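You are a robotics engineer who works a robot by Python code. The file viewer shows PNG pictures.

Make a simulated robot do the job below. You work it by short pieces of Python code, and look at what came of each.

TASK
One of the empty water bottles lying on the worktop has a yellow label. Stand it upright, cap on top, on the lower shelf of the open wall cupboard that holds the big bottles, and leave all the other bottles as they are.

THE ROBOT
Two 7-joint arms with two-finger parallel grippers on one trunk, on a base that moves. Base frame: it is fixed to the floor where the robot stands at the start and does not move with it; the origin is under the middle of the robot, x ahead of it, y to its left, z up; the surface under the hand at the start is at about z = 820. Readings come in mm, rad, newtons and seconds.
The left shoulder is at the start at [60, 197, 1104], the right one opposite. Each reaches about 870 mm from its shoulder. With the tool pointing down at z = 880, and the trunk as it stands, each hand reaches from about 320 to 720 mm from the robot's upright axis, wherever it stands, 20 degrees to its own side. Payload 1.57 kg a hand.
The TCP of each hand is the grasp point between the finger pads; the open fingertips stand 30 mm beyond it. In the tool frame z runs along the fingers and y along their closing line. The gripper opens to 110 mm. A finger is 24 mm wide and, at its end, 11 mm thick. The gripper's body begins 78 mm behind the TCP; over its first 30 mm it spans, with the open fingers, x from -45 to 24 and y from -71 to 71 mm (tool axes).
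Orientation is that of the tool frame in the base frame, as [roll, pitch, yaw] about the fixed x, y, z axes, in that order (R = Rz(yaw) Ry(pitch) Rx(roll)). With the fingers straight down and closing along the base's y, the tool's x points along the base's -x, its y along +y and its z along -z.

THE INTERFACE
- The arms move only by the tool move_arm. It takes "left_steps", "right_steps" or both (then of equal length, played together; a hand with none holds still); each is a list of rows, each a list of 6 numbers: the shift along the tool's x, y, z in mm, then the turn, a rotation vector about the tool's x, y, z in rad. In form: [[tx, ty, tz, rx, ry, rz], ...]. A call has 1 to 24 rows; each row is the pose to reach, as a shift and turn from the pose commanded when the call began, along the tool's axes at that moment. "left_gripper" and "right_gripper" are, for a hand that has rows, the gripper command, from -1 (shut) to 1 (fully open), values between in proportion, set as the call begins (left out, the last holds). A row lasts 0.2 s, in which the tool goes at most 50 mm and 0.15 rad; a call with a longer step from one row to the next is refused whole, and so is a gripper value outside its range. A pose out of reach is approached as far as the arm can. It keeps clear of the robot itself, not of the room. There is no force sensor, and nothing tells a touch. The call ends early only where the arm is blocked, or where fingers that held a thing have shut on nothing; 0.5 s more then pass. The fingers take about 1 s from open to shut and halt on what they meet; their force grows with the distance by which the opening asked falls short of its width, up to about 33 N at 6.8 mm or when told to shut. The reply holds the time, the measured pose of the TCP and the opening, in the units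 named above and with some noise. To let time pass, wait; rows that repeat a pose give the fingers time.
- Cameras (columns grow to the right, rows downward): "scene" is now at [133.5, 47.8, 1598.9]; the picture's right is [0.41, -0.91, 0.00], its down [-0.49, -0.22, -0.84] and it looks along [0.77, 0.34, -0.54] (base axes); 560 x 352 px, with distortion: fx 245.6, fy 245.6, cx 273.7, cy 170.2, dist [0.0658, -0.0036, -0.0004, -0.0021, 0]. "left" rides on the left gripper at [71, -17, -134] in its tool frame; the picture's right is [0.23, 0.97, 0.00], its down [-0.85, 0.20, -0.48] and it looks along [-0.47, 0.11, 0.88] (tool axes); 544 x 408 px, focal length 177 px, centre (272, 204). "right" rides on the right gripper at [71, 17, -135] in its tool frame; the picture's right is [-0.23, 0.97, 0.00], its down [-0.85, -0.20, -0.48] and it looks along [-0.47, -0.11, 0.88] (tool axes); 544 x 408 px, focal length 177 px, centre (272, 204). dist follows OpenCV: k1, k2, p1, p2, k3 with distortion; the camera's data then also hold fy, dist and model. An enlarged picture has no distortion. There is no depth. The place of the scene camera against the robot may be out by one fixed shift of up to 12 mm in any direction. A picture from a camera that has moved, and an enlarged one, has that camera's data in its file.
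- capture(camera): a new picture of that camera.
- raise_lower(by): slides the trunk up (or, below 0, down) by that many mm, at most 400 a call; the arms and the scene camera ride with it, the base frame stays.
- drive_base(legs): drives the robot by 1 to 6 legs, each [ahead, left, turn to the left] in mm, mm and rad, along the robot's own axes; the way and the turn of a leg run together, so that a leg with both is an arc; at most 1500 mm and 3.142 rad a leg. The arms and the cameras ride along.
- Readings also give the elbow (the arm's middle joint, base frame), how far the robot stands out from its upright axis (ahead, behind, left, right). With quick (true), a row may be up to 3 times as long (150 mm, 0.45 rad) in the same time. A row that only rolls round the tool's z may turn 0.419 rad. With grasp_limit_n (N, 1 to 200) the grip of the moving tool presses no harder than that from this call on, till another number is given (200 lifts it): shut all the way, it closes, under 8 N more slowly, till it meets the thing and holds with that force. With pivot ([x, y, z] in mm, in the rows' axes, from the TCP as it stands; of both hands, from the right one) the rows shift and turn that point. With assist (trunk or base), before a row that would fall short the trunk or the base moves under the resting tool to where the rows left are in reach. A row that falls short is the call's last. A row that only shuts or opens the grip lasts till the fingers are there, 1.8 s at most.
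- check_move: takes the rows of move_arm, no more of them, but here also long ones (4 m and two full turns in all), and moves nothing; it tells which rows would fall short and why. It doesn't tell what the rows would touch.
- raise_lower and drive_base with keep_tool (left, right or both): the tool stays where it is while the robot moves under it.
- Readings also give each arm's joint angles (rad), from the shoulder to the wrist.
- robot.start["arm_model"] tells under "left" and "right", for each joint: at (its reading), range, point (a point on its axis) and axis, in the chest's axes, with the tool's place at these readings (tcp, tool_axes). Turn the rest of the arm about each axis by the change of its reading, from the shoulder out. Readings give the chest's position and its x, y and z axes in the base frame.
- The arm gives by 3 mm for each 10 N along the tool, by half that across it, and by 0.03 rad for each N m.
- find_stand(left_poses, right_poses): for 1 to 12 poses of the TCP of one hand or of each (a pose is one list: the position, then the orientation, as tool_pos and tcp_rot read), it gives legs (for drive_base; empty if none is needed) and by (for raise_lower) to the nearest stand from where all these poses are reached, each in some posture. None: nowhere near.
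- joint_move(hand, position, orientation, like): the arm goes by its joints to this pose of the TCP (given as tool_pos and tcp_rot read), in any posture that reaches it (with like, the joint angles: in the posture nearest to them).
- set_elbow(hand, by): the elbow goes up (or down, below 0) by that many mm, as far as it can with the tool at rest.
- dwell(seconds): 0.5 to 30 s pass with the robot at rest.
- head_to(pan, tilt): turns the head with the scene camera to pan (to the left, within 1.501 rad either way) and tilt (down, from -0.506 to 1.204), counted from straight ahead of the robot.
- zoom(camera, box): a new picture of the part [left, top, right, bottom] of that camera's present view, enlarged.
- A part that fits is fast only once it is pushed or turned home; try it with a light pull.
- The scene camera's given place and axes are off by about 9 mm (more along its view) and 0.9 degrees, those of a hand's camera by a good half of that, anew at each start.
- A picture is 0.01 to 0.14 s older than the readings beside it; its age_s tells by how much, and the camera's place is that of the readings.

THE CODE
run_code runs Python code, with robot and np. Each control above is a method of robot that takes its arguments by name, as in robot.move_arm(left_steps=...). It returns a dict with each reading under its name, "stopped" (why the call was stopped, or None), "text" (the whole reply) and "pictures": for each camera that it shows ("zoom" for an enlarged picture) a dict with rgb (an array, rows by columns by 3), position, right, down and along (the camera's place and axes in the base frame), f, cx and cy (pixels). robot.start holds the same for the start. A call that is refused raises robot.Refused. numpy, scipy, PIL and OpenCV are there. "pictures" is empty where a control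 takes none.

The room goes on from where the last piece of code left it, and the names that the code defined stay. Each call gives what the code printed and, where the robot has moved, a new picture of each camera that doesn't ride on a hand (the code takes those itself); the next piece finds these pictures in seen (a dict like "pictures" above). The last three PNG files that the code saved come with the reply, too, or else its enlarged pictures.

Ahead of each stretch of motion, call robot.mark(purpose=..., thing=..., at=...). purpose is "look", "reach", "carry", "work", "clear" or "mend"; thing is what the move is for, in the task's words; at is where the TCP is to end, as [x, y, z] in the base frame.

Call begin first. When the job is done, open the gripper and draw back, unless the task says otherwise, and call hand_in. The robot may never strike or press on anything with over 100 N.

Request:
begin()

```text
The code runs in /workdir/runs/start0.
clock: 0.0
left_tool_pos: [393.5, 467.8, 998.6]
left_tcp_rot: [-3.14, -0.002, 3.141]
left_finger_gap: 110.1
left_joint angles: [0.674, 0.374, -0.01, 1.765, 0.003, 1.002, -0.686]
left_elbow: [175.4, 289.0, 1378.3]
right_tool_pos: [374.3, 72.9, 998.1]
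right_tcp_rot: [-3.139, -0.001, -3.141]
right_finger_gap: 110.1
right_joint angles: [-0.417, 0.353, 0.356, 1.826, -0.145, 0.988, 0.833]
right_elbow: [182.6, -129.6, 1385.9]
trunk travel left (down, up): [-599.0, 391.0]
robot x, y, heading: [-1.9, 3.7, 0.003]
stands out: [447.0, 290.0, 539.0, 284.0]
chest position: [1.4, 2.0, 1102.7]
chest axes: [[1.0, 0.0, -0.0018], [0.0, 1.0, -0.0018], [0.0018, 0.0018, 1.0]]
head pan, tilt: [0.421, 0.567]
at 0 s; pictures: scene
```

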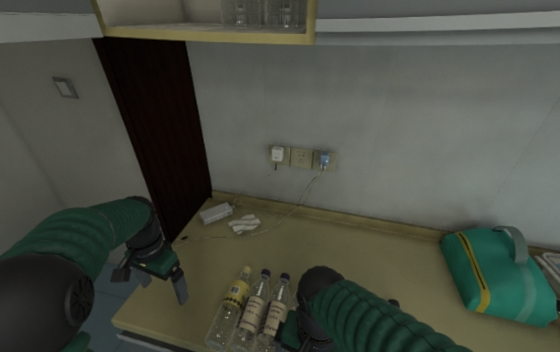

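```python
from PIL import Image
import json
def save(p,name,scale=1):
    im=Image.fromarray(np.asarray(p['rgb']).astype(np.uint8))
    if scale!=1: im=im.resize((int(im.width*scale),int(im.height*scale)),Image.LANCZOS)
    im.save(name)
def info(p): return {k:(np.round(v,4).tolist() if k not in('model',) else v) for k,v in p.items() if k!='rgb'}
print(robot.start.keys())
print(robot.start['arm_model'])
s0=robot.start['pictures']['scene']
print(info(s0))
save(s0,'s0.png',2)
z=robot.zoom(camera='scene',box=[180,245,330,352]); zp=z['pictures']['zoom']; print(info(zp), zp['rgb'].shape); save(zp,'z0.png')
z0=zp
l=robot.capture(camera='left'); l0=l['pictures']['left']; save(l0,'l0.png',2); print(info(l0))
```

```text
dict_keys(['stopped', 'text', 'clock', 'left_tool_pos', 'left_tcp_rot', 'left_finger_gap', 'left_joint angles', 'left_elbow', 'right_tool_pos', 'right_tcp_rot', 'right_finger_gap', 'right_joint angles', 'right_elbow', 'trunk travel left (down, up)', 'robot x, y, heading', 'stands out', 'chest position', 'chest axes', 'head pan, tilt', 'pictures', 'arm_model'])
{'left': {'at': [0.67317, 0.3742, -0.01047, 1.76435, 0.00436, 1.00199, -0.68522], 'range': [[-2.25147, 2.25147], [-0.31416, 2.70526], [-2.56563, 2.56563], [0.03491, 2.56563], [-2.86234, 2.86234], [-2.00713, 2.00713], [-3.00197, 3.00197]], 'point': [[58.2, 195.4, -98.6], [58.0, 195.2, 1.4], [84.5, 216.3, 88.2], [171.9, 286.4, 277.9], [251.5, 351.2, 254.9], [389.0, 463.7, 142.2], [389.2, 463.9, 72.2]], 'axis': [[-0.0018, -0.0018, 1.0], [-0.6234, 0.7819, 0.0003], [-0.2841, -0.2262, -0.9317], [-0.6311, 0.7757, 0.0041], [-0.6537, -0.5346, 0.5355], [-0.6329, 0.7743, 0.0004], [-0.0025, -0.0027, 1.0]], 'slides': [False, False, False, False, False, False, False], 'tcp': [389.6, 464.4, -100.8], 'tool_axes': [[-1.0,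 0.0, -0.0025], [0.0, 1.0, 0.0027], [0.0025, 0.0027, -1.0]]}, 'right': {'at': [-0.41713, 0.35168, 0.35587, 1.82631, -0.14451, 0.98786, 0.83252], 'range': [[-2.25147, 2.25147], [-0.31416, 2.70526], [-2.56563, 2.56563], [0.03491, 2.56563], [-2.86234, 2.86234], [-2.00713, 2.00713], [-3.00197, 3.00197]], 'point': [[58.2, -199.0, -99.3], [58.0, -199.2, 0.7], [87.2, -186.3, 88.3], [178.9, -132.3, 281.2], [251.4, -60.3, 256.4], [369.9, 69.9, 141.2], [370.1, 70.1, 71.2]], 'axis': [[0.0018, 0.0018, -1.0], [-0.4052, 0.9142, 0.0009], [0.3133, 0.1379, 0.9396], [-0.679, 0.7242, 0.1201], [0.5631, 0.6189, -0.5476], [-0.7398, 0.6728, -0.0004], [0.0026, 0.0023, -1.0]], 'slides': [False, False, False, False, False, False, False], 'tcp': [370.5, 70.5, -101.8], 'tool_axes': [[-1.0, -0.0002, -0.0026], [-0.0002, 1.0, 0.0023], [0.0026, 0.0023, -1.0]]}}
{'position': [133.5, 47.8, 1598.9], 'right': [0.4079, -0.913, 0.0009], 'down': [-0.4922, -0.2208, -0.842], 'along': [0.769, 0.343, -0.5395], 'f': 245.6, 'cx': 273.7, 'cy': 170.2, 'fy': 245.6, 'dist': [0.0658, -0.0036, -0.0004, -0.0021, 0.0], 'model': 'radial', 'age_s': 0.096}
{'position': [133.5, 47.8, 1598.9], 'right': [0.4079, -0.913, 0.0009], 'down': [-0.4922, -0.2208, -0.842], 'along': [0.769, 0.343, -0.5395], 'f': 839.0, 'cx': 341.6, 'cy': -251.7, 'age_s': 0.096} (350, 560, 3)
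{'position': [321.4, 451.5, 1134.0], 'right': [-0.2268, 0.9739, -0.0021], 'down': [0.8558, 0.2003, 0.4771], 'along': [0.465, 0.1064, -0.8788], 'f': 177.3, 'cx': 272.0, 'cy': 204.0, 'age_s': 0.097}
at 0 s; pictures: s0.png, z0.png, l0.png
```

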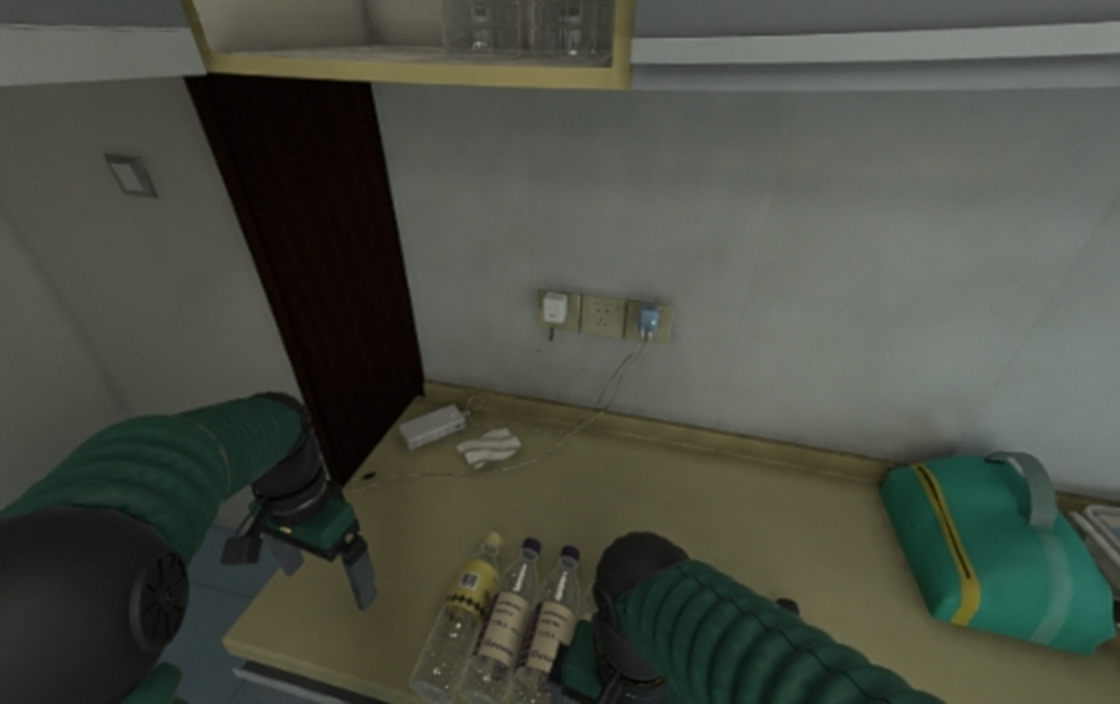

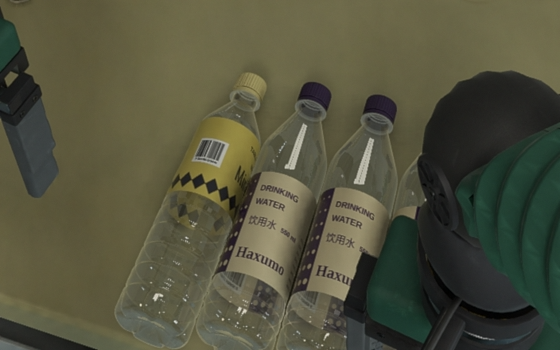

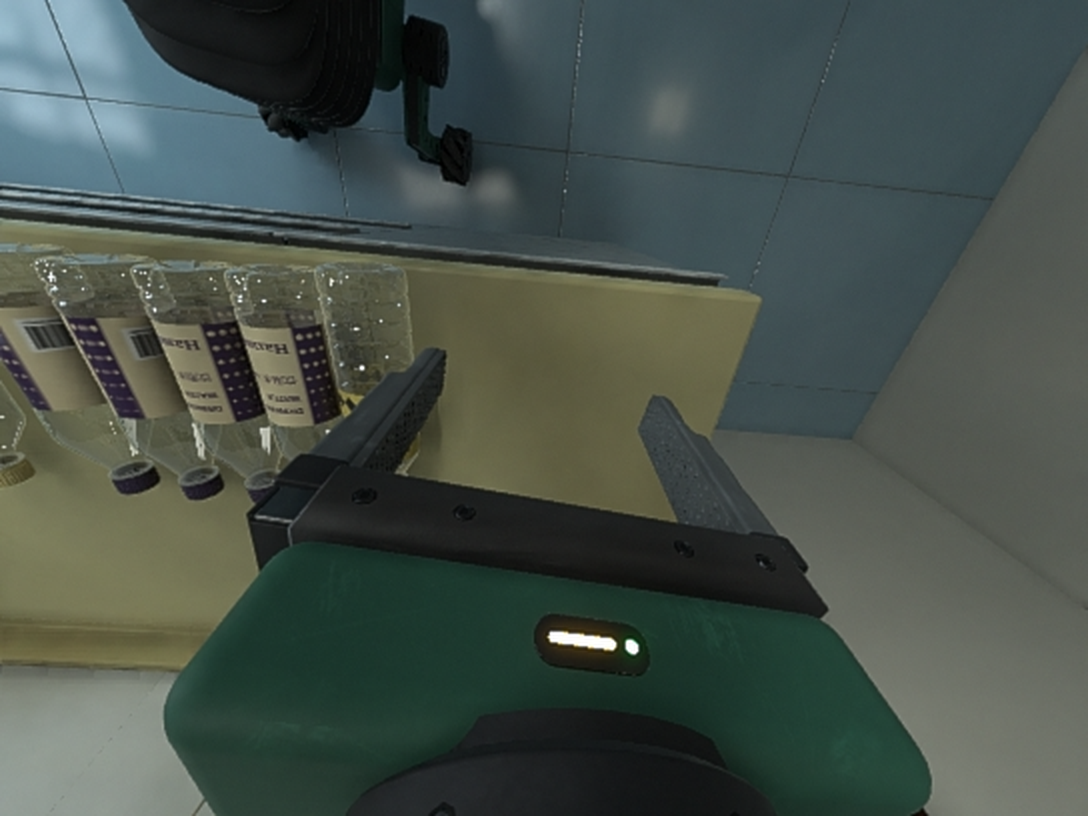

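```python
r=robot.capture(camera='right'); r0=r['pictures']['right']; save(r0,'r0.png',2); print(info(r0))
z=robot.zoom(camera='scene',box=[80,0,330,60]); zp=z['pictures']['zoom']; print(info(zp), zp['rgb'].shape); save(zp,'z1.png',2)
```

```text
{'position': [302.4, 91.7, 1133.9], 'right': [0.2263, 0.9741, -0.0015], 'down': [0.8553, -0.1981, 0.4788], 'along': [0.466, -0.1096, -0.878], 'f': 177.3, 'cx': 272.0, 'cy': 204.0, 'age_s': 0.115}
{'position': [133.5, 47.8, 1598.9], 'right': [0.4079, -0.913, 0.0009], 'down': [-0.4922, -0.2208, -0.842], 'along': [0.769, 0.343, -0.5395], 'f': 573.8, 'cx': 429.9, 'cy': 413.6, 'age_s': 0.096} (350, 560, 3)
at 0 s; pictures: r0.png, z1.png
```

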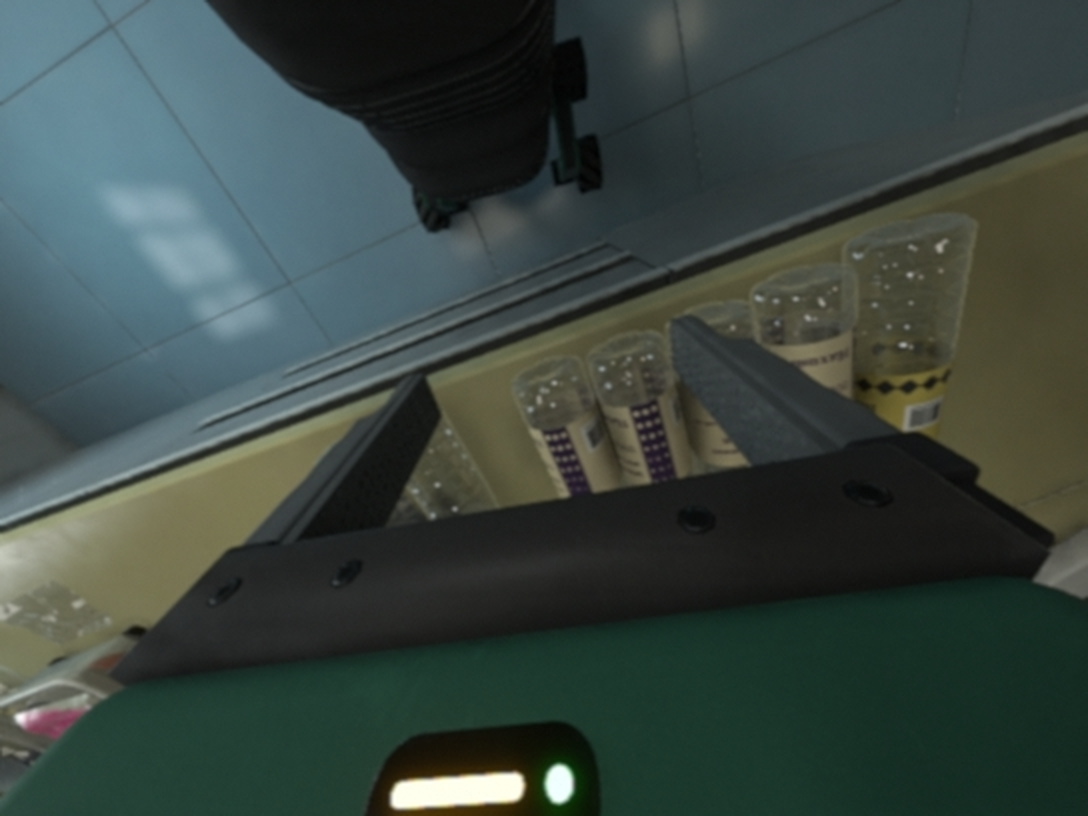

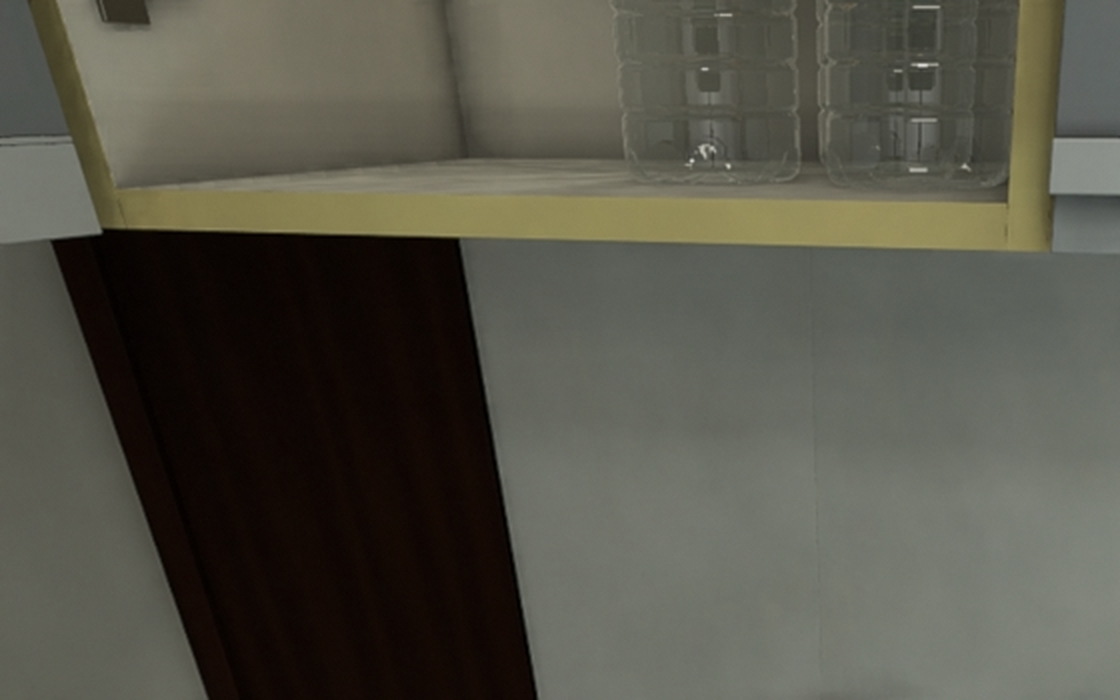

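```python
zl=robot.zoom(camera='left',box=[0,100,240,280])['pictures']['zoom']; save(zl,'zl.png',2); print(info(zl))
zs=robot.zoom(camera='scene',box=[195,255,295,352])['pictures']['zoom']; save(zs,'zs.png',2); print(info(zs))
zr=robot.zoom(camera='right',box=[360,90,520,230])['pictures']['zoom']; save(zr,'zr.png',2); print(info(zr))
zc0=zp
robot.mark(purpose='look',thing='open wall cupboard',at=[393.5,467.8,998.6])
h=robot.head_to(pan=0.55,tilt=-0.1)
print(h['text'])
s1=robot.capture(camera='scene')['pictures']['scene']; print(info(s1)); save(s1,'s1.png',2)
```

```text
{'position': [321.4, 451.5, 1134.0], 'right': [-0.2268, 0.9739, -0.0021], 'down': [0.8558, 0.2003, 0.4771], 'along': [0.465, 0.1064, -0.8788], 'f': 401.8, 'cx': 616.5, 'cy': 235.7, 'age_s': 0.097}
{'position': [133.5, 47.8, 1598.9], 'right': [0.4079, -0.913, 0.0009], 'down': [-0.4922, -0.2208, -0.842], 'along': [0.769, 0.343, -0.5395], 'f': 927.9, 'cx': 386.0, 'cy': -315.7, 'age_s': 0.096}
{'position': [302.4, 91.7, 1133.9], 'right': [0.2263, 0.9741, -0.0015], 'down': [0.8553, -0.1981, 0.4788], 'along': [0.466, -0.1096, -0.878], 'f': 516.6, 'cx': -217.6, 'cy': 332.2, 'age_s': 0.115}
clock: 1.4
left_tool_pos: [393.4, 467.8, 998.9]
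left_tcp_rot: [-3.14, -0.002, 3.141]
left_finger_gap: 110.1
left_joint angles: [0.674, 0.375, -0.01, 1.763, 0.005, 1.005, -0.686]
left_elbow: [175.4, 289.0, 1378.3]
right_tool_pos: [374.1, 73.0, 998.3]
right_tcp_rot: [-3.139, -0.001, -3.141]
right_finger_gap: 110.1
right_joint angles: [-0.417, 0.353, 0.356, 1.826, -0.145, 0.99, 0.833]
right_elbow: [182.6, -129.6, 1385.9]
trunk travel left (down, up): [-599.0, 391.0]
robot x, y, heading: [-1.9, 3.7, 0.003]
stands out: [447.0, 290.0, 539.0, 284.0]
chest position: [1.4, 2.0, 1102.6]
chest axes: [[1.0, 0.0, -0.0018], [0.0, 1.0, -0.0018], [0.0018, 0.0018, 1.0]]
head pan, tilt: [0.548, -0.099]
{'position': [128.3, 61.2, 1675.8], 'right': [0.5211, -0.8535, 0.0006], 'down': [0.0833, 0.0501, -0.9953], 'along': [0.8494, 0.5187, 0.0972], 'f': 245.6, 'cx': 273.7, 'cy': 170.2, 'fy': 245.6, 'dist': [0.0658, -0.0036, -0.0004, -0.0021, 0.0], 'model': 'radial', 'age_s': 0.102}
at 1 s; pictures: scene, zs.png, zr.png, s1.png
```

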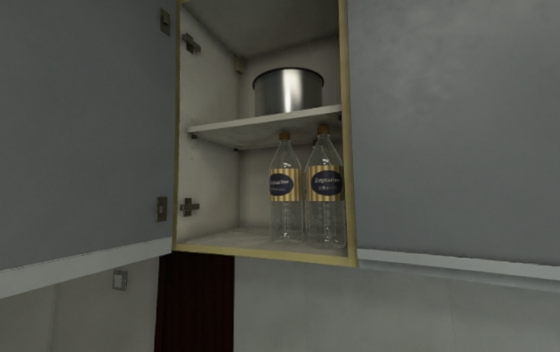

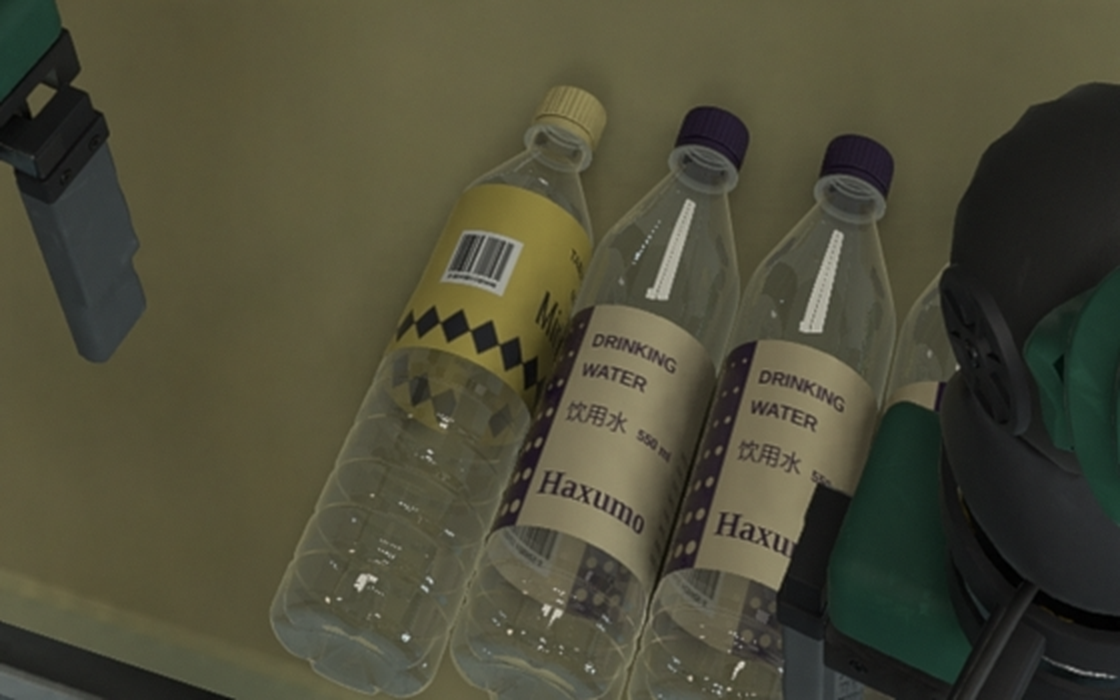

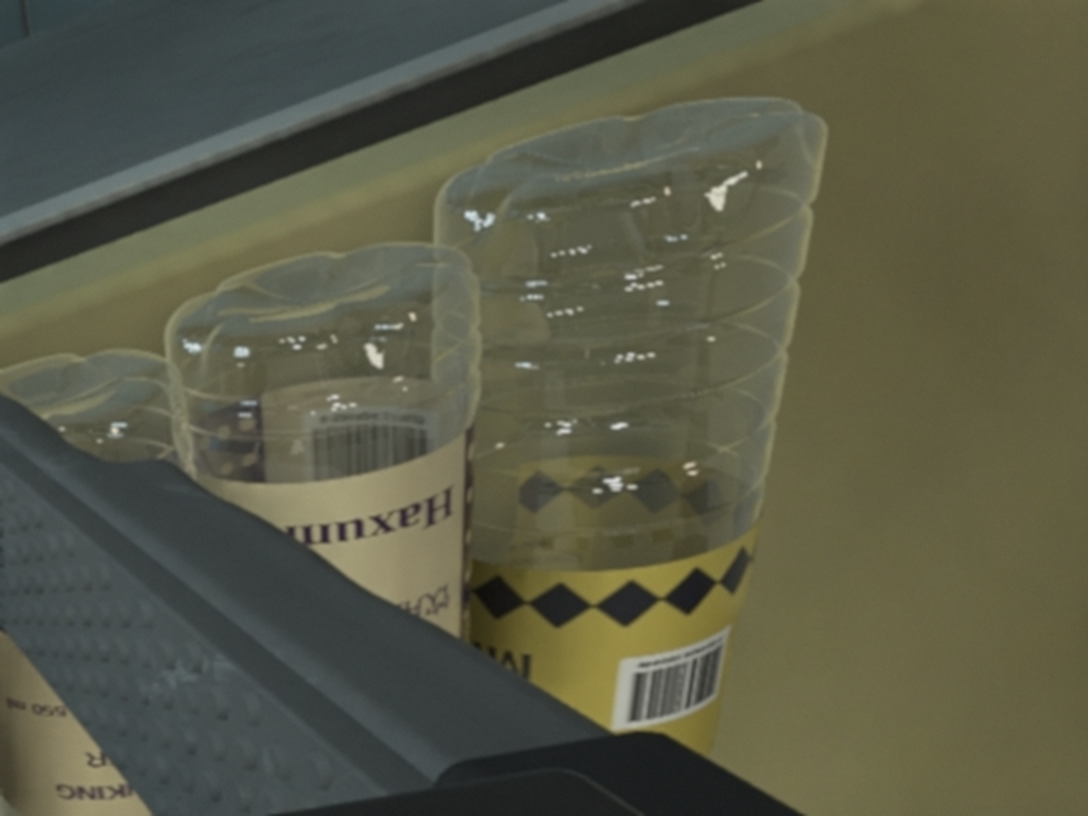

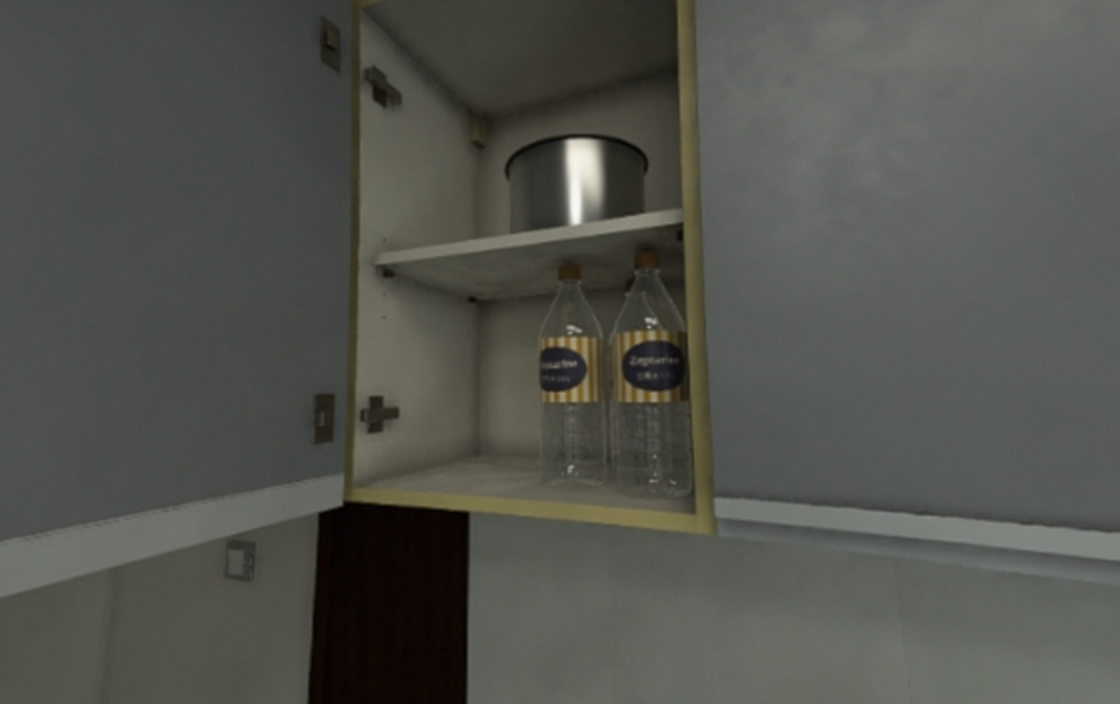

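```python
zc1=robot.zoom(camera='scene',box=[160,170,370,290])['pictures']['zoom']; save(zc1,'zc1.png',2); print(info(zc1))
zc2=robot.zoom(camera='scene',box=[160,90,370,220])['pictures']['zoom']; save(zc2,'zc2.png',2); print(info(zc2))
save(zl,'zl.png',2)
```

```text
{'position': [128.3, 61.2, 1675.8], 'right': [0.5211, -0.8535, 0.0006], 'down': [0.0833, 0.0501, -0.9953], 'along': [0.8494, 0.5187, 0.0972], 'f': 662.9, 'cx': 301.9, 'cy': 15.8, 'age_s': 0.102}
{'position': [128.3, 61.2, 1675.8], 'right': [0.5211, -0.8535, 0.0006], 'down': [0.0833, 0.0501, -0.9953], 'along': [0.8494, 0.5187, 0.0972], 'f': 662.9, 'cx': 301.9, 'cy': 215.3, 'age_s': 0.102}
at 1 s; pictures: zc1.png, zc2.png, zl.png
```

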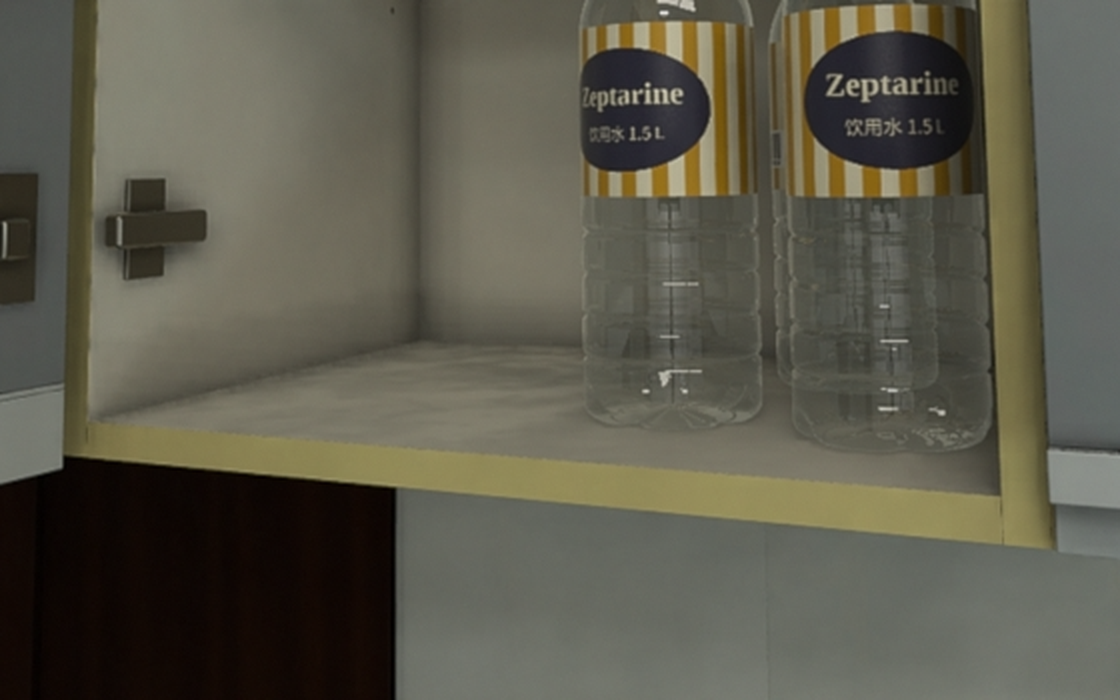

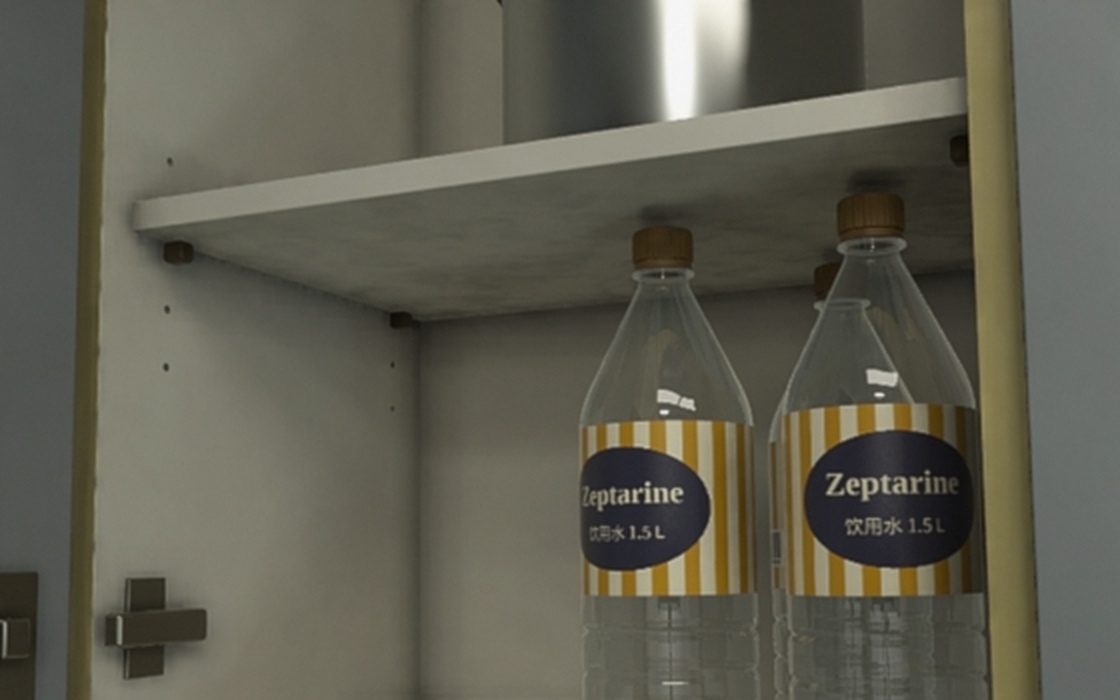

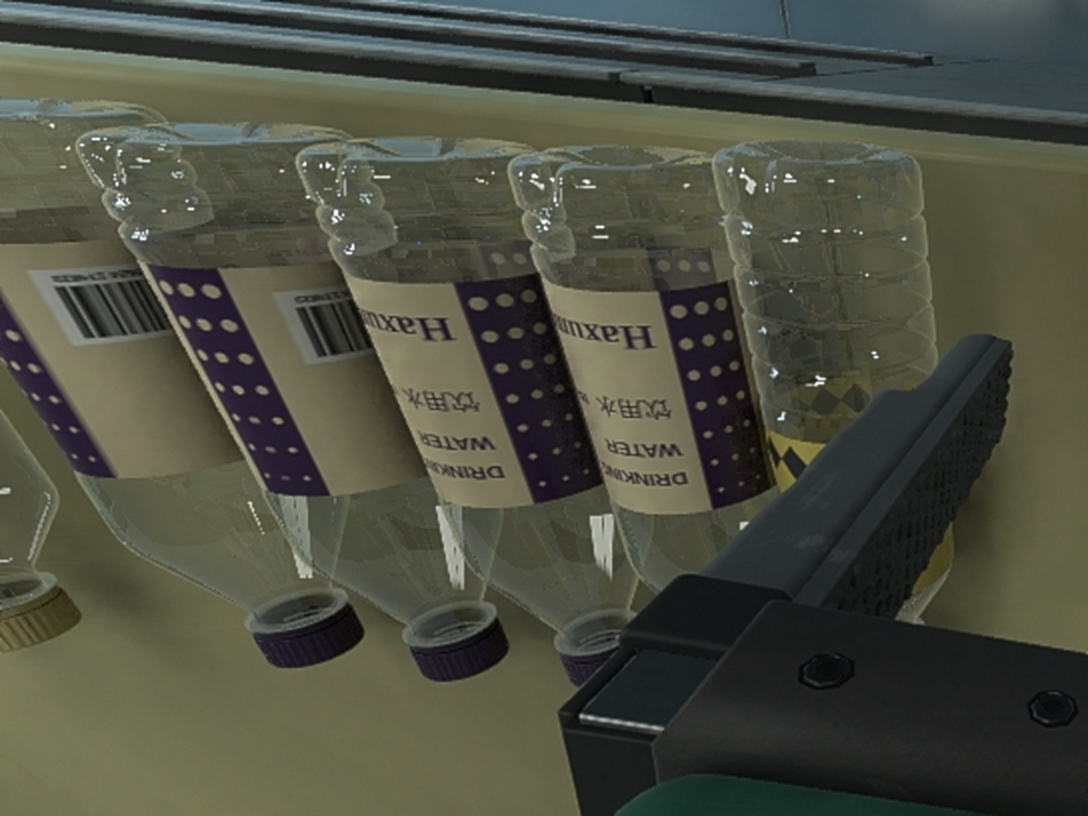

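```python
import cv2
from scipy.spatial.transform import Rotation as Rot
np.set_printoptions(precision=3,suppress=True)
def ray(p,u,v,scale=1):
    # u,v in saved picture (scale x)
    u=(u+0.5)/scale-0.5; v=(v+0.5)/scale-0.5
    f=p['f']; fy=p.get('fy',f)
    if 'dist' in p and p['dist'] is not None:
        K=np.array([[f,0,p['cx']],[0,fy,p['cy']],[0,0,1.]])
        xy=cv2.undistortPoints(np.array([[[u,v]]],float),K,np.array(p['dist'],float))[0,0]
    else: xy=np.array([(u-p['cx'])/f,(v-p['cy'])/fy])
    d=xy[0]*np.array(p['right'])+xy[1]*np.array(p['down'])+np.array(p['along'])
    return np.array(p['position'],float), d/np.linalg.norm(d)
def onz(p,u,v,z,scale=1):
    o,d=ray(p,u,v,scale); return o+d*(z-o[2])/d[2]
def onx(p,u,v,x,scale=1):
    o,d=ray(p,u,v,scale); return o+d*(x-o[0])/d[0]
def tri(rays):
    A=np.zeros((3,3));b=np.zeros(3)
    for o,d in rays:
        M=np.eye(3)-np.outer(d,d);A+=M;b+=M@o
    P=np.linalg.solve(A,b)
    return P,[round(float(np.linalg.norm(np.cross(P-o,d))),1) for o,d in rays]
def proj(p,P,scale=1):
    P=np.atleast_2d(P)-np.array(p['position'])
    c=np.stack([P@np.array(p['right']),P@np.array(p['down']),P@np.array(p['along'])],1)
    f=p['f']; fy=p.get('fy',f)
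    K=np.array([[f,0,p['cx']],[0,fy,p['cy']],[0,0,1.]])
    uv=cv2.projectPoints(c,np.zeros(3),np.zeros(3),K,np.array(p.get('dist',[0]*5),float))[0][:,0]
    return (uv+0.5)*scale-0.5
# bottle
print('barcode centre',tri([ray(zs,484,260,2),ray(zr,674,685,2)]))
print('cap (z=852)',onz(zs,571,115,852,2),'cap tip',onz(zs,578,98,852,2))
print('base',onz(zs,352,655,852,2), onz(zl,818,158,852,2), onz(zr,630,150,852,2))
print('base tri',tri([ray(zs,352,655,2), ray(zl,818,158,2), ray(zr,630,150,2)]))
print('cap2',tri([ray(zs,714,135,2),ray(zl,602,652,2)]))
print('cap3',tri([ray(zs,858,162,2),ray(zl,458,650,2)]))
print('H2',tri([ray(zs,552,483,2),ray(zl,638,337,2),ray(zr,433,512,2)]))
print('H3',tri([ray(zs,728,523,2),ray(zl,436,329,2)]))
# worktop corner
print('corner',tri([ray(s0,224,641,2),ray(l0,760,296,2)]))
for uv in [(0,222),(400,266),(755,297)]: print('edge l',onz(l0,*uv,820,2))
for uv in [(0,535),(600,305),(1087,135)]: print('edge r',onz(r0,*uv,820,2))
for uv in [(424,396),(880,480)]: print('back',onz(s0,*uv,820,2))
# cupboard
print('FL top',tri([ray(zc0,119,190,2),ray(zc1,87,423,2)]))
print('FR top',tri([ray(zc0,1007,203,2),ray(zc1,1001,496,2)]))
print('FR bot outer',tri([ray(zc0,1050,252,2),ray(zc1,1056,549,2)]))
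print('FL bot outer',tri([ray(zc0,103,228,2),ray(zc1,64,456,2)]))
print('BL',tri([ray(zc0,468,157,2),ray(zc1,420,341,2)]))
```

```text
barcode centre (array([473.348, 317.583, 923.548]), [4.1, 4.1])
cap (z=852) [581.698 348.412 852.   ] cap tip [590.862 349.858 852.   ]
base [356.629 311.731 852.   ] [387.118 325.512 852.   ] [371.215 342.027 852.   ]
base tri (array([370.538, 324.463, 856.904]), [19.2, 15.7, 10.1])
cap2 (array([568.46 , 268.431, 904.081]), [1.6, 1.6])
cap3 (array([586.487, 209.911, 897.35 ]), [2.1, 2.1])
H2 (array([439.207, 278.287, 881.681]), [16.2, 10.9, 7.4])
H3 (array([457.488, 206.545, 867.683]), [11.4, 11.4])
corner (array([340.139, 739.718, 680.201]), [9.7, 9.7])
edge l [422.625  34.952 820.   ]
edge l [384.075 342.606 820.   ]
edge l [340.077 640.97  820.   ]
edge r [ 491.049 -654.668  820.   ]
edge r [380.036 122.746 820.   ]
edge r [340.716 476.909 820.   ]
back [885.636 720.401 820.   ]
back [1044.936 -273.889  820.   ]
FL top (array([ 506.416,  551.367, 1564.597]), [1.0, 1.0])
FR top (array([ 573.229,  184.825, 1566.964]), [2.8, 2.8])
FR bot outer (array([ 576.378,  168.712, 1551.912]), [2.9, 2.9])
FL bot outer (array([ 500.245,  558.722, 1550.956]), [1.8, 1.8])
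BL (array([ 765.573,  584.325, 1566.871]), [3.0, 3.0])
at 1 s; pictures: none, as the robot has not moved
```

```python
for uv in [(343,503),(170,549),(0,597)]: print('door',onz(s1,*uv,1549,2))
for uv in [(205,73),(100,79),(0,86)]: print('door s0',onz(s0,*uv,1549,2))
for uv in [(718,536),(1119,588)]: print('closed door',onz(s1,*uv,1549,2))
for n,uv in dict(FL=(87,423),FR=(1001,496),BL=(420,341),big1=(673,414),big2=(891,433),big3=(856,380)).items(): print(n,onz(zc1,*uv,1566,2))
print('upper shelf',onx(zc2,134,232,535,2),onx(zc2,968,113,590,2))
def Rm(rpy): return Rot.from_euler('xyz',rpy).as_matrix()
st=robot.start
from PIL import ImageDraw
def tips(pos,R,gap):
    out=[]
    for s in(-1,1):
        for x in(-12,12):
            for t in(0,11):
                out.append(np.array(pos)+R@np.array([x,s*(gap/2+t),30]))
    return np.array(out)
def overlay(p,pts,name,scale=2,col='red'):
    im=Image.fromarray(np.asarray(p['rgb']).astype(np.uint8)); im=im.resize((im.width*scale,im.height*scale),Image.LANCZOS)
    d=ImageDraw.Draw(im)
    for u,v in proj(p,np.array(pts,float),scale): d.ellipse([u-2,v-2,u+2,v+2],fill=col)
    im.save(name)
T=tips(st['left_tool_pos'],Rm(st['left_tcp_rot']),110.1)
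overlay(z0,T,'o1.png'); print(proj(z0,T,2))
zf=robot.zoom(camera='left',box=[190,140,360,260])['pictures']['zoom']; print(info(zf))
overlay(zf,T,'o2.png'); print(proj(zf,T,2))
```

```text
door [ 501.393  558.27  1549.   ]
door [ 335.781  543.596 1549.   ]
door [ 245.457  531.118 1549.   ]
door s0 [ 501.479  567.409 1549.   ]
door s0 [ 412.995  564.8   1549.   ]
door s0 [ 346.053  551.092 1549.   ]
closed door [ 588.727  168.424 1549.   ]
closed door [ 630.217  -70.129 1549.   ]
FL [ 503.059  545.403 1566.   ]
FR [ 581.049  184.118 1566.   ]
BL [ 777.073  589.931 1566.   ]
big1 [ 650.097  344.53  1566.   ]
big2 [ 660.645  249.536 1566.   ]
big3 [ 778.406  309.004 1566.   ]
upper shelf [ 535.     568.88  1829.522] [ 590.     190.609 1835.42 ]
[[ 129.221  284.145]
 [ 151.217  294.64 ]
 [  88.516  336.434]
 [ 110.899  347.531]
 [ -78.046  185.245]
 [ -97.548  175.94 ]
 [-122.047  232.043]
 [-141.826  222.237]]
{'position': [321.4, 451.6, 1134.4], 'right': [-0.2268, 0.9739, -0.0029], 'down': [0.8563, 0.2008, 0.476], 'along': [0.4641, 0.1055, -0.8794], 'f': 567.2, 'cx': 262.4, 'cy': 216.8, 'age_s': 0.103}
[[170.711 341.361]
 [100.67  326.807]
 [183.849 197.836]
 [109.247 181.309]
 [824.478 477.212]
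 [885.416 489.875]
 [877.083 351.409]
 [941.416 365.661]]
at 1 s; pictures: o1.png, o2.png
```

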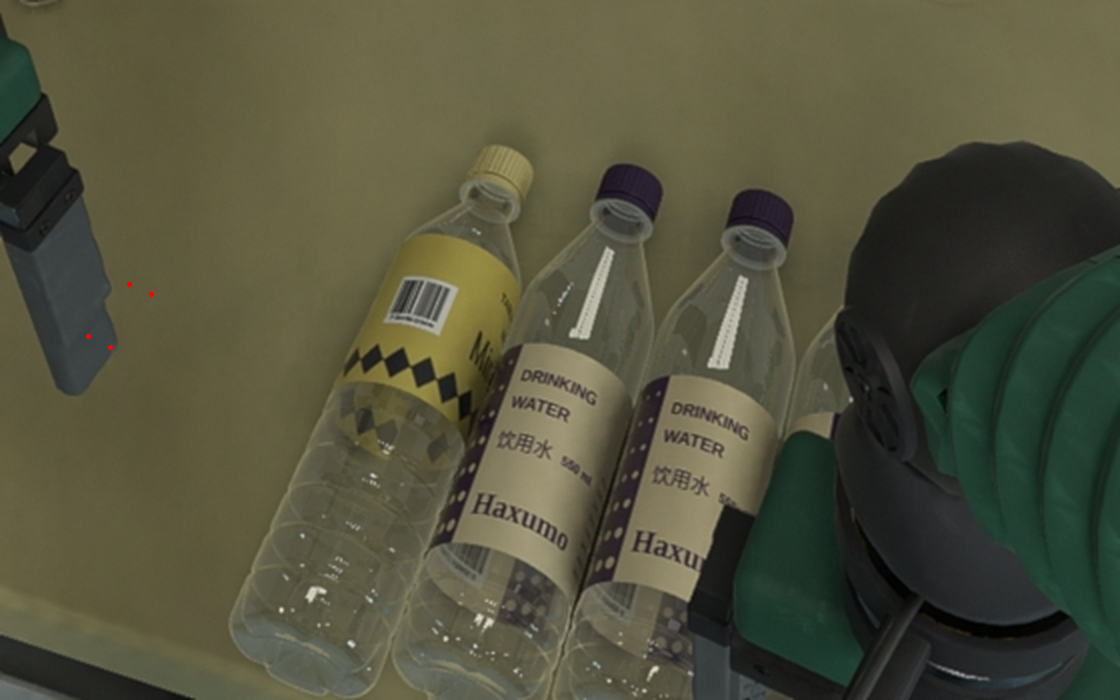

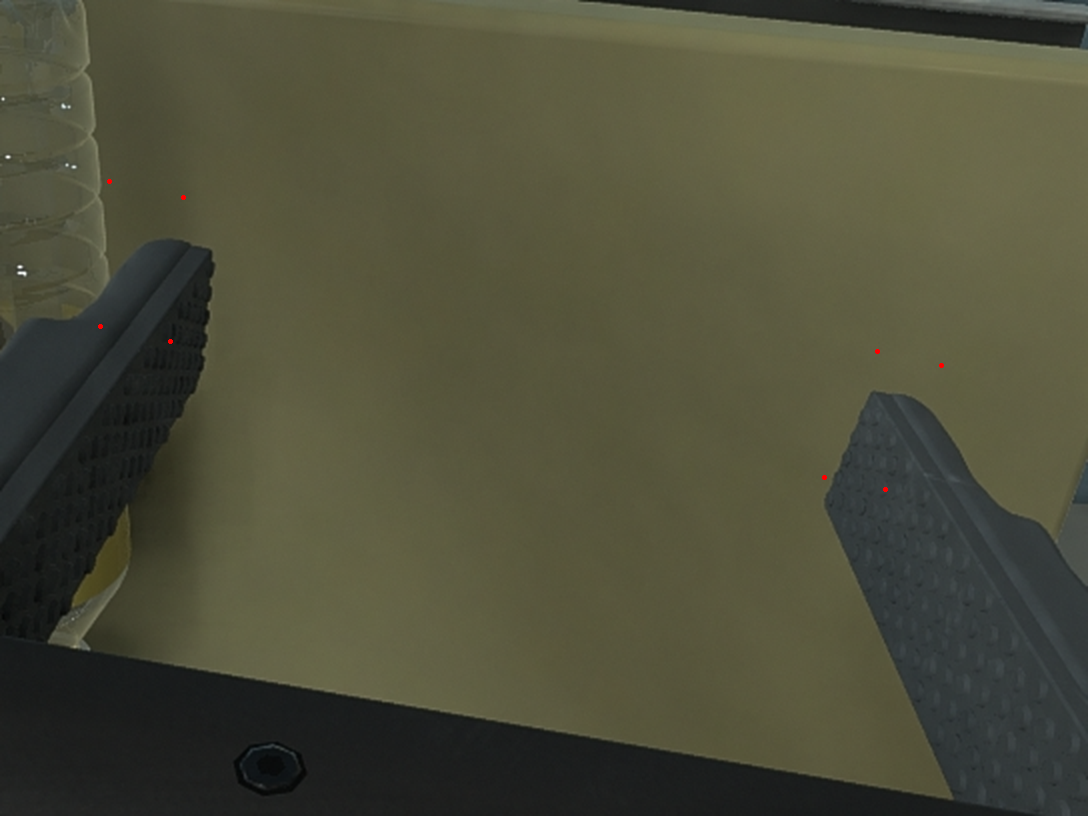

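```python
def Z(cam,u,v,w):
    h=w*(352/560 if cam=='scene' else 408/544)
    W,H=(560,352) if cam=='scene' else (544,408)
    l=min(max(u-w/2,0),W-w); t=min(max(v-h/2,0),H-h)
    return robot.zoom(camera=cam,box=[int(l),int(t),int(l+w),int(t+h)])['pictures']['zoom']
cFL=Z('scene',195,230,94); cFR=Z('scene',325,248,94); cUL=Z('scene',210,135,94)
robot.mark(purpose='look',thing='bottle with the yellow label',at=[393.5,467.8,998.6])
st2=robot.head_to(pan=0.62,tilt=0.9)
s2=robot.capture(camera='scene')['pictures']['scene']; print(info(s2)); save(s2,'s2.png',2)
```

```text
{'position': [106.8, 55.7, 1565.2], 'right': [0.581, -0.8139, 0.0004], 'down': [-0.6384, -0.4561, -0.62], 'along': [0.5048, 0.3599, -0.7846], 'f': 245.6, 'cx': 273.7, 'cy': 170.2, 'fy': 245.6, 'dist': [0.0658, -0.0036, -0.0004, -0.0021, 0.0], 'model': 'radial', 'age_s': 0.105}
at 3 s; pictures: scene, s2.png
```

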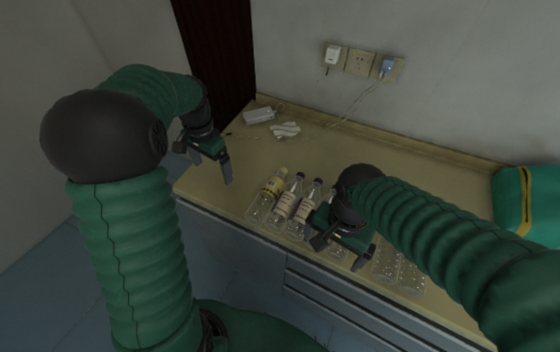

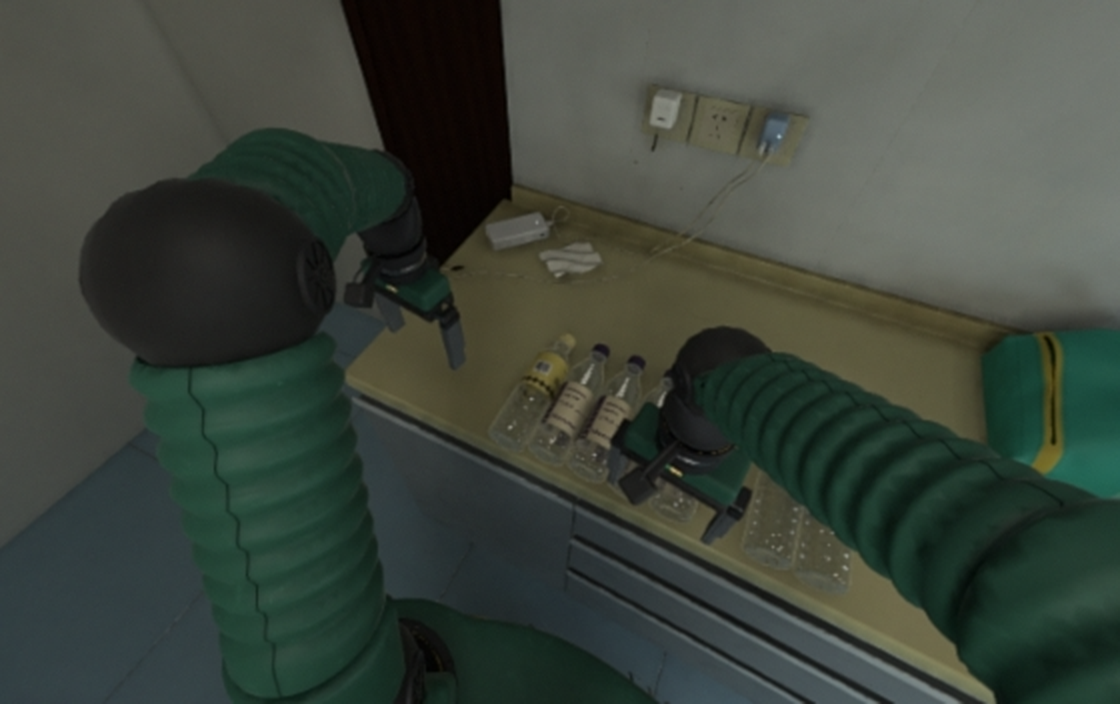

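```python
aL=Z('scene',208,160,94); save(aL,'a1.png',2)
aR=Z('scene',338,248,94); save(aR,'a2.png',2)
aB=Z('scene',285,200,115); save(aB,'a3.png',2)
TL=tips(st2['left_tool_pos'],Rm(st2['left_tcp_rot']),110.1); TR=tips(st2['right_tool_pos'],Rm(st2['right_tcp_rot']),110.1)
print(proj(aL,TL,2)); print(proj(aR,TR,2))
```

```text
[[871.967 540.964]
 [904.707 561.01 ]
 [808.88  602.801]
 [841.821 623.517]
 [562.503 351.481]
 [533.296 333.598]
 [497.803 407.17 ]
 [468.471 388.724]]
[[751.246 468.122]
 [802.202 499.912]
 [700.805 566.843]
 [752.482 599.977]
 [276.383 171.86 ]
 [232.189 144.288]
 [219.914 258.503]
 [175.224 229.848]]
at 3 s; pictures: a1.png, a2.png, a3.png
```

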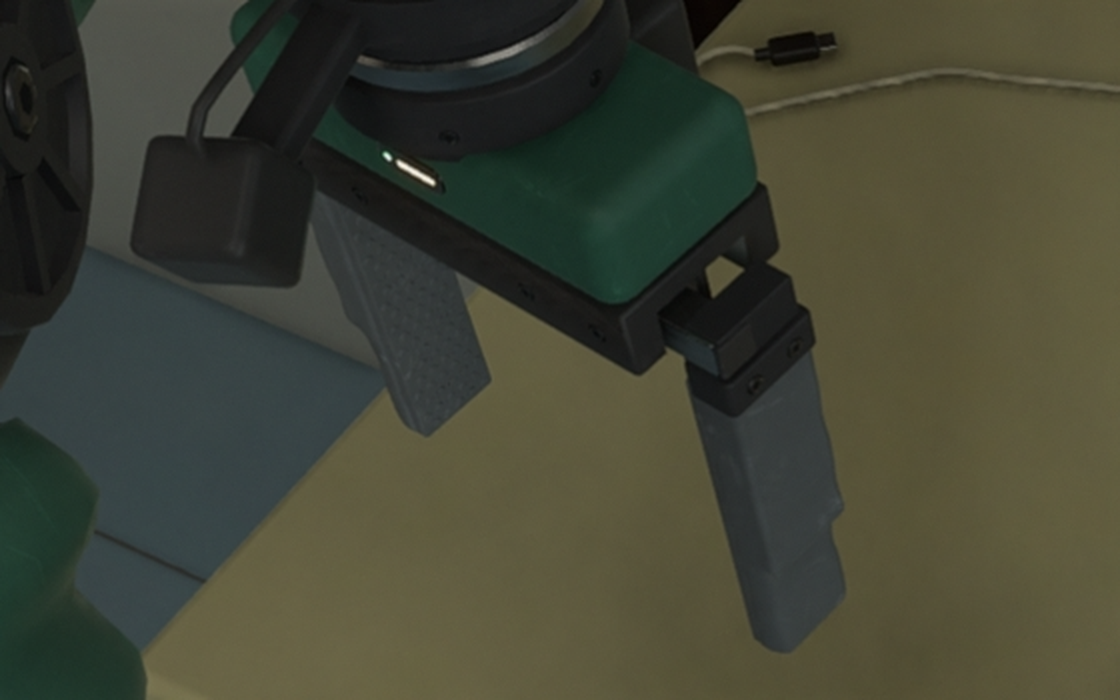

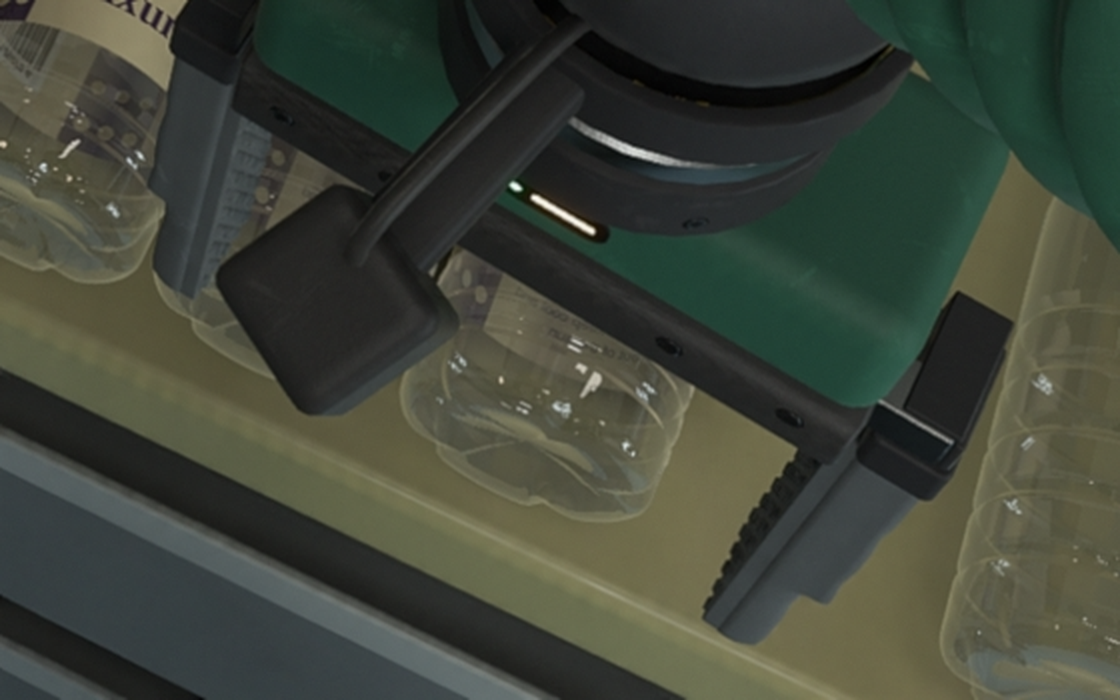

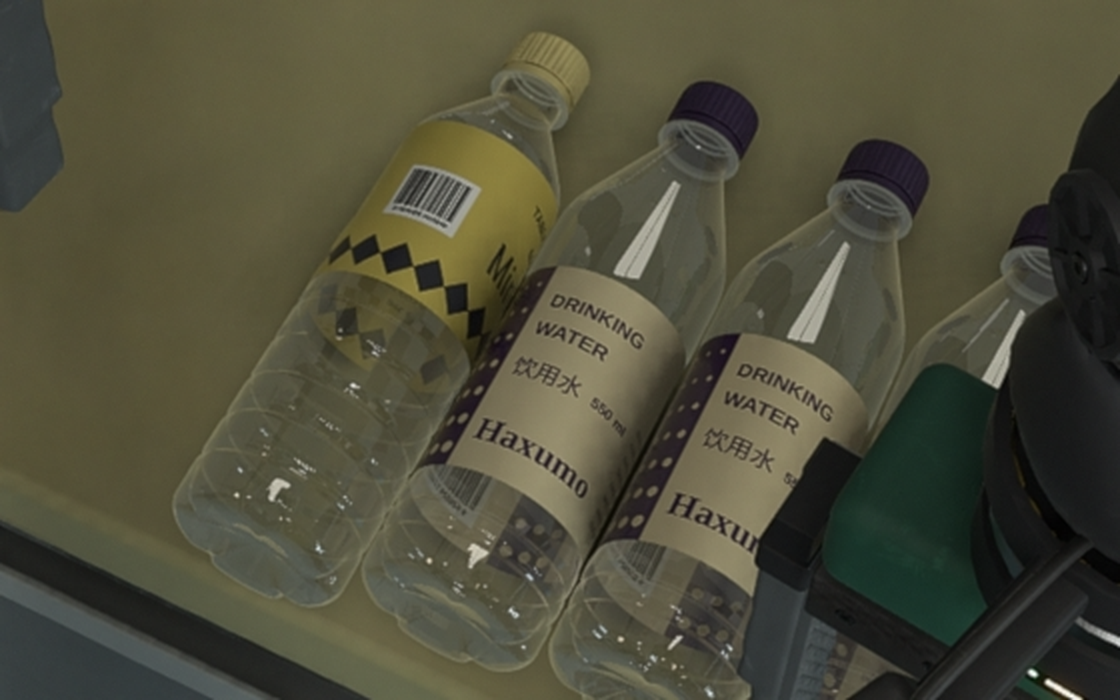

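```python
bL=Z('left',125,195,130); save(bL,'b1.png',2)
bR=Z('right',275,200,170); save(bR,'b2.png',2)
aO=Z('scene',400,260,130); save(aO,'b3.png',2)
print(proj(bR,TR,2))
```

```text
[[214.738 479.145]
 [153.987 491.712]
 [161.595 353.495]
 [ 97.475 367.652]
 [866.982 344.211]
 [936.914 329.744]
 [853.091 200.818]
 [927.567 184.374]]
at 3 s; pictures: b1.png, b2.png, b3.png
```

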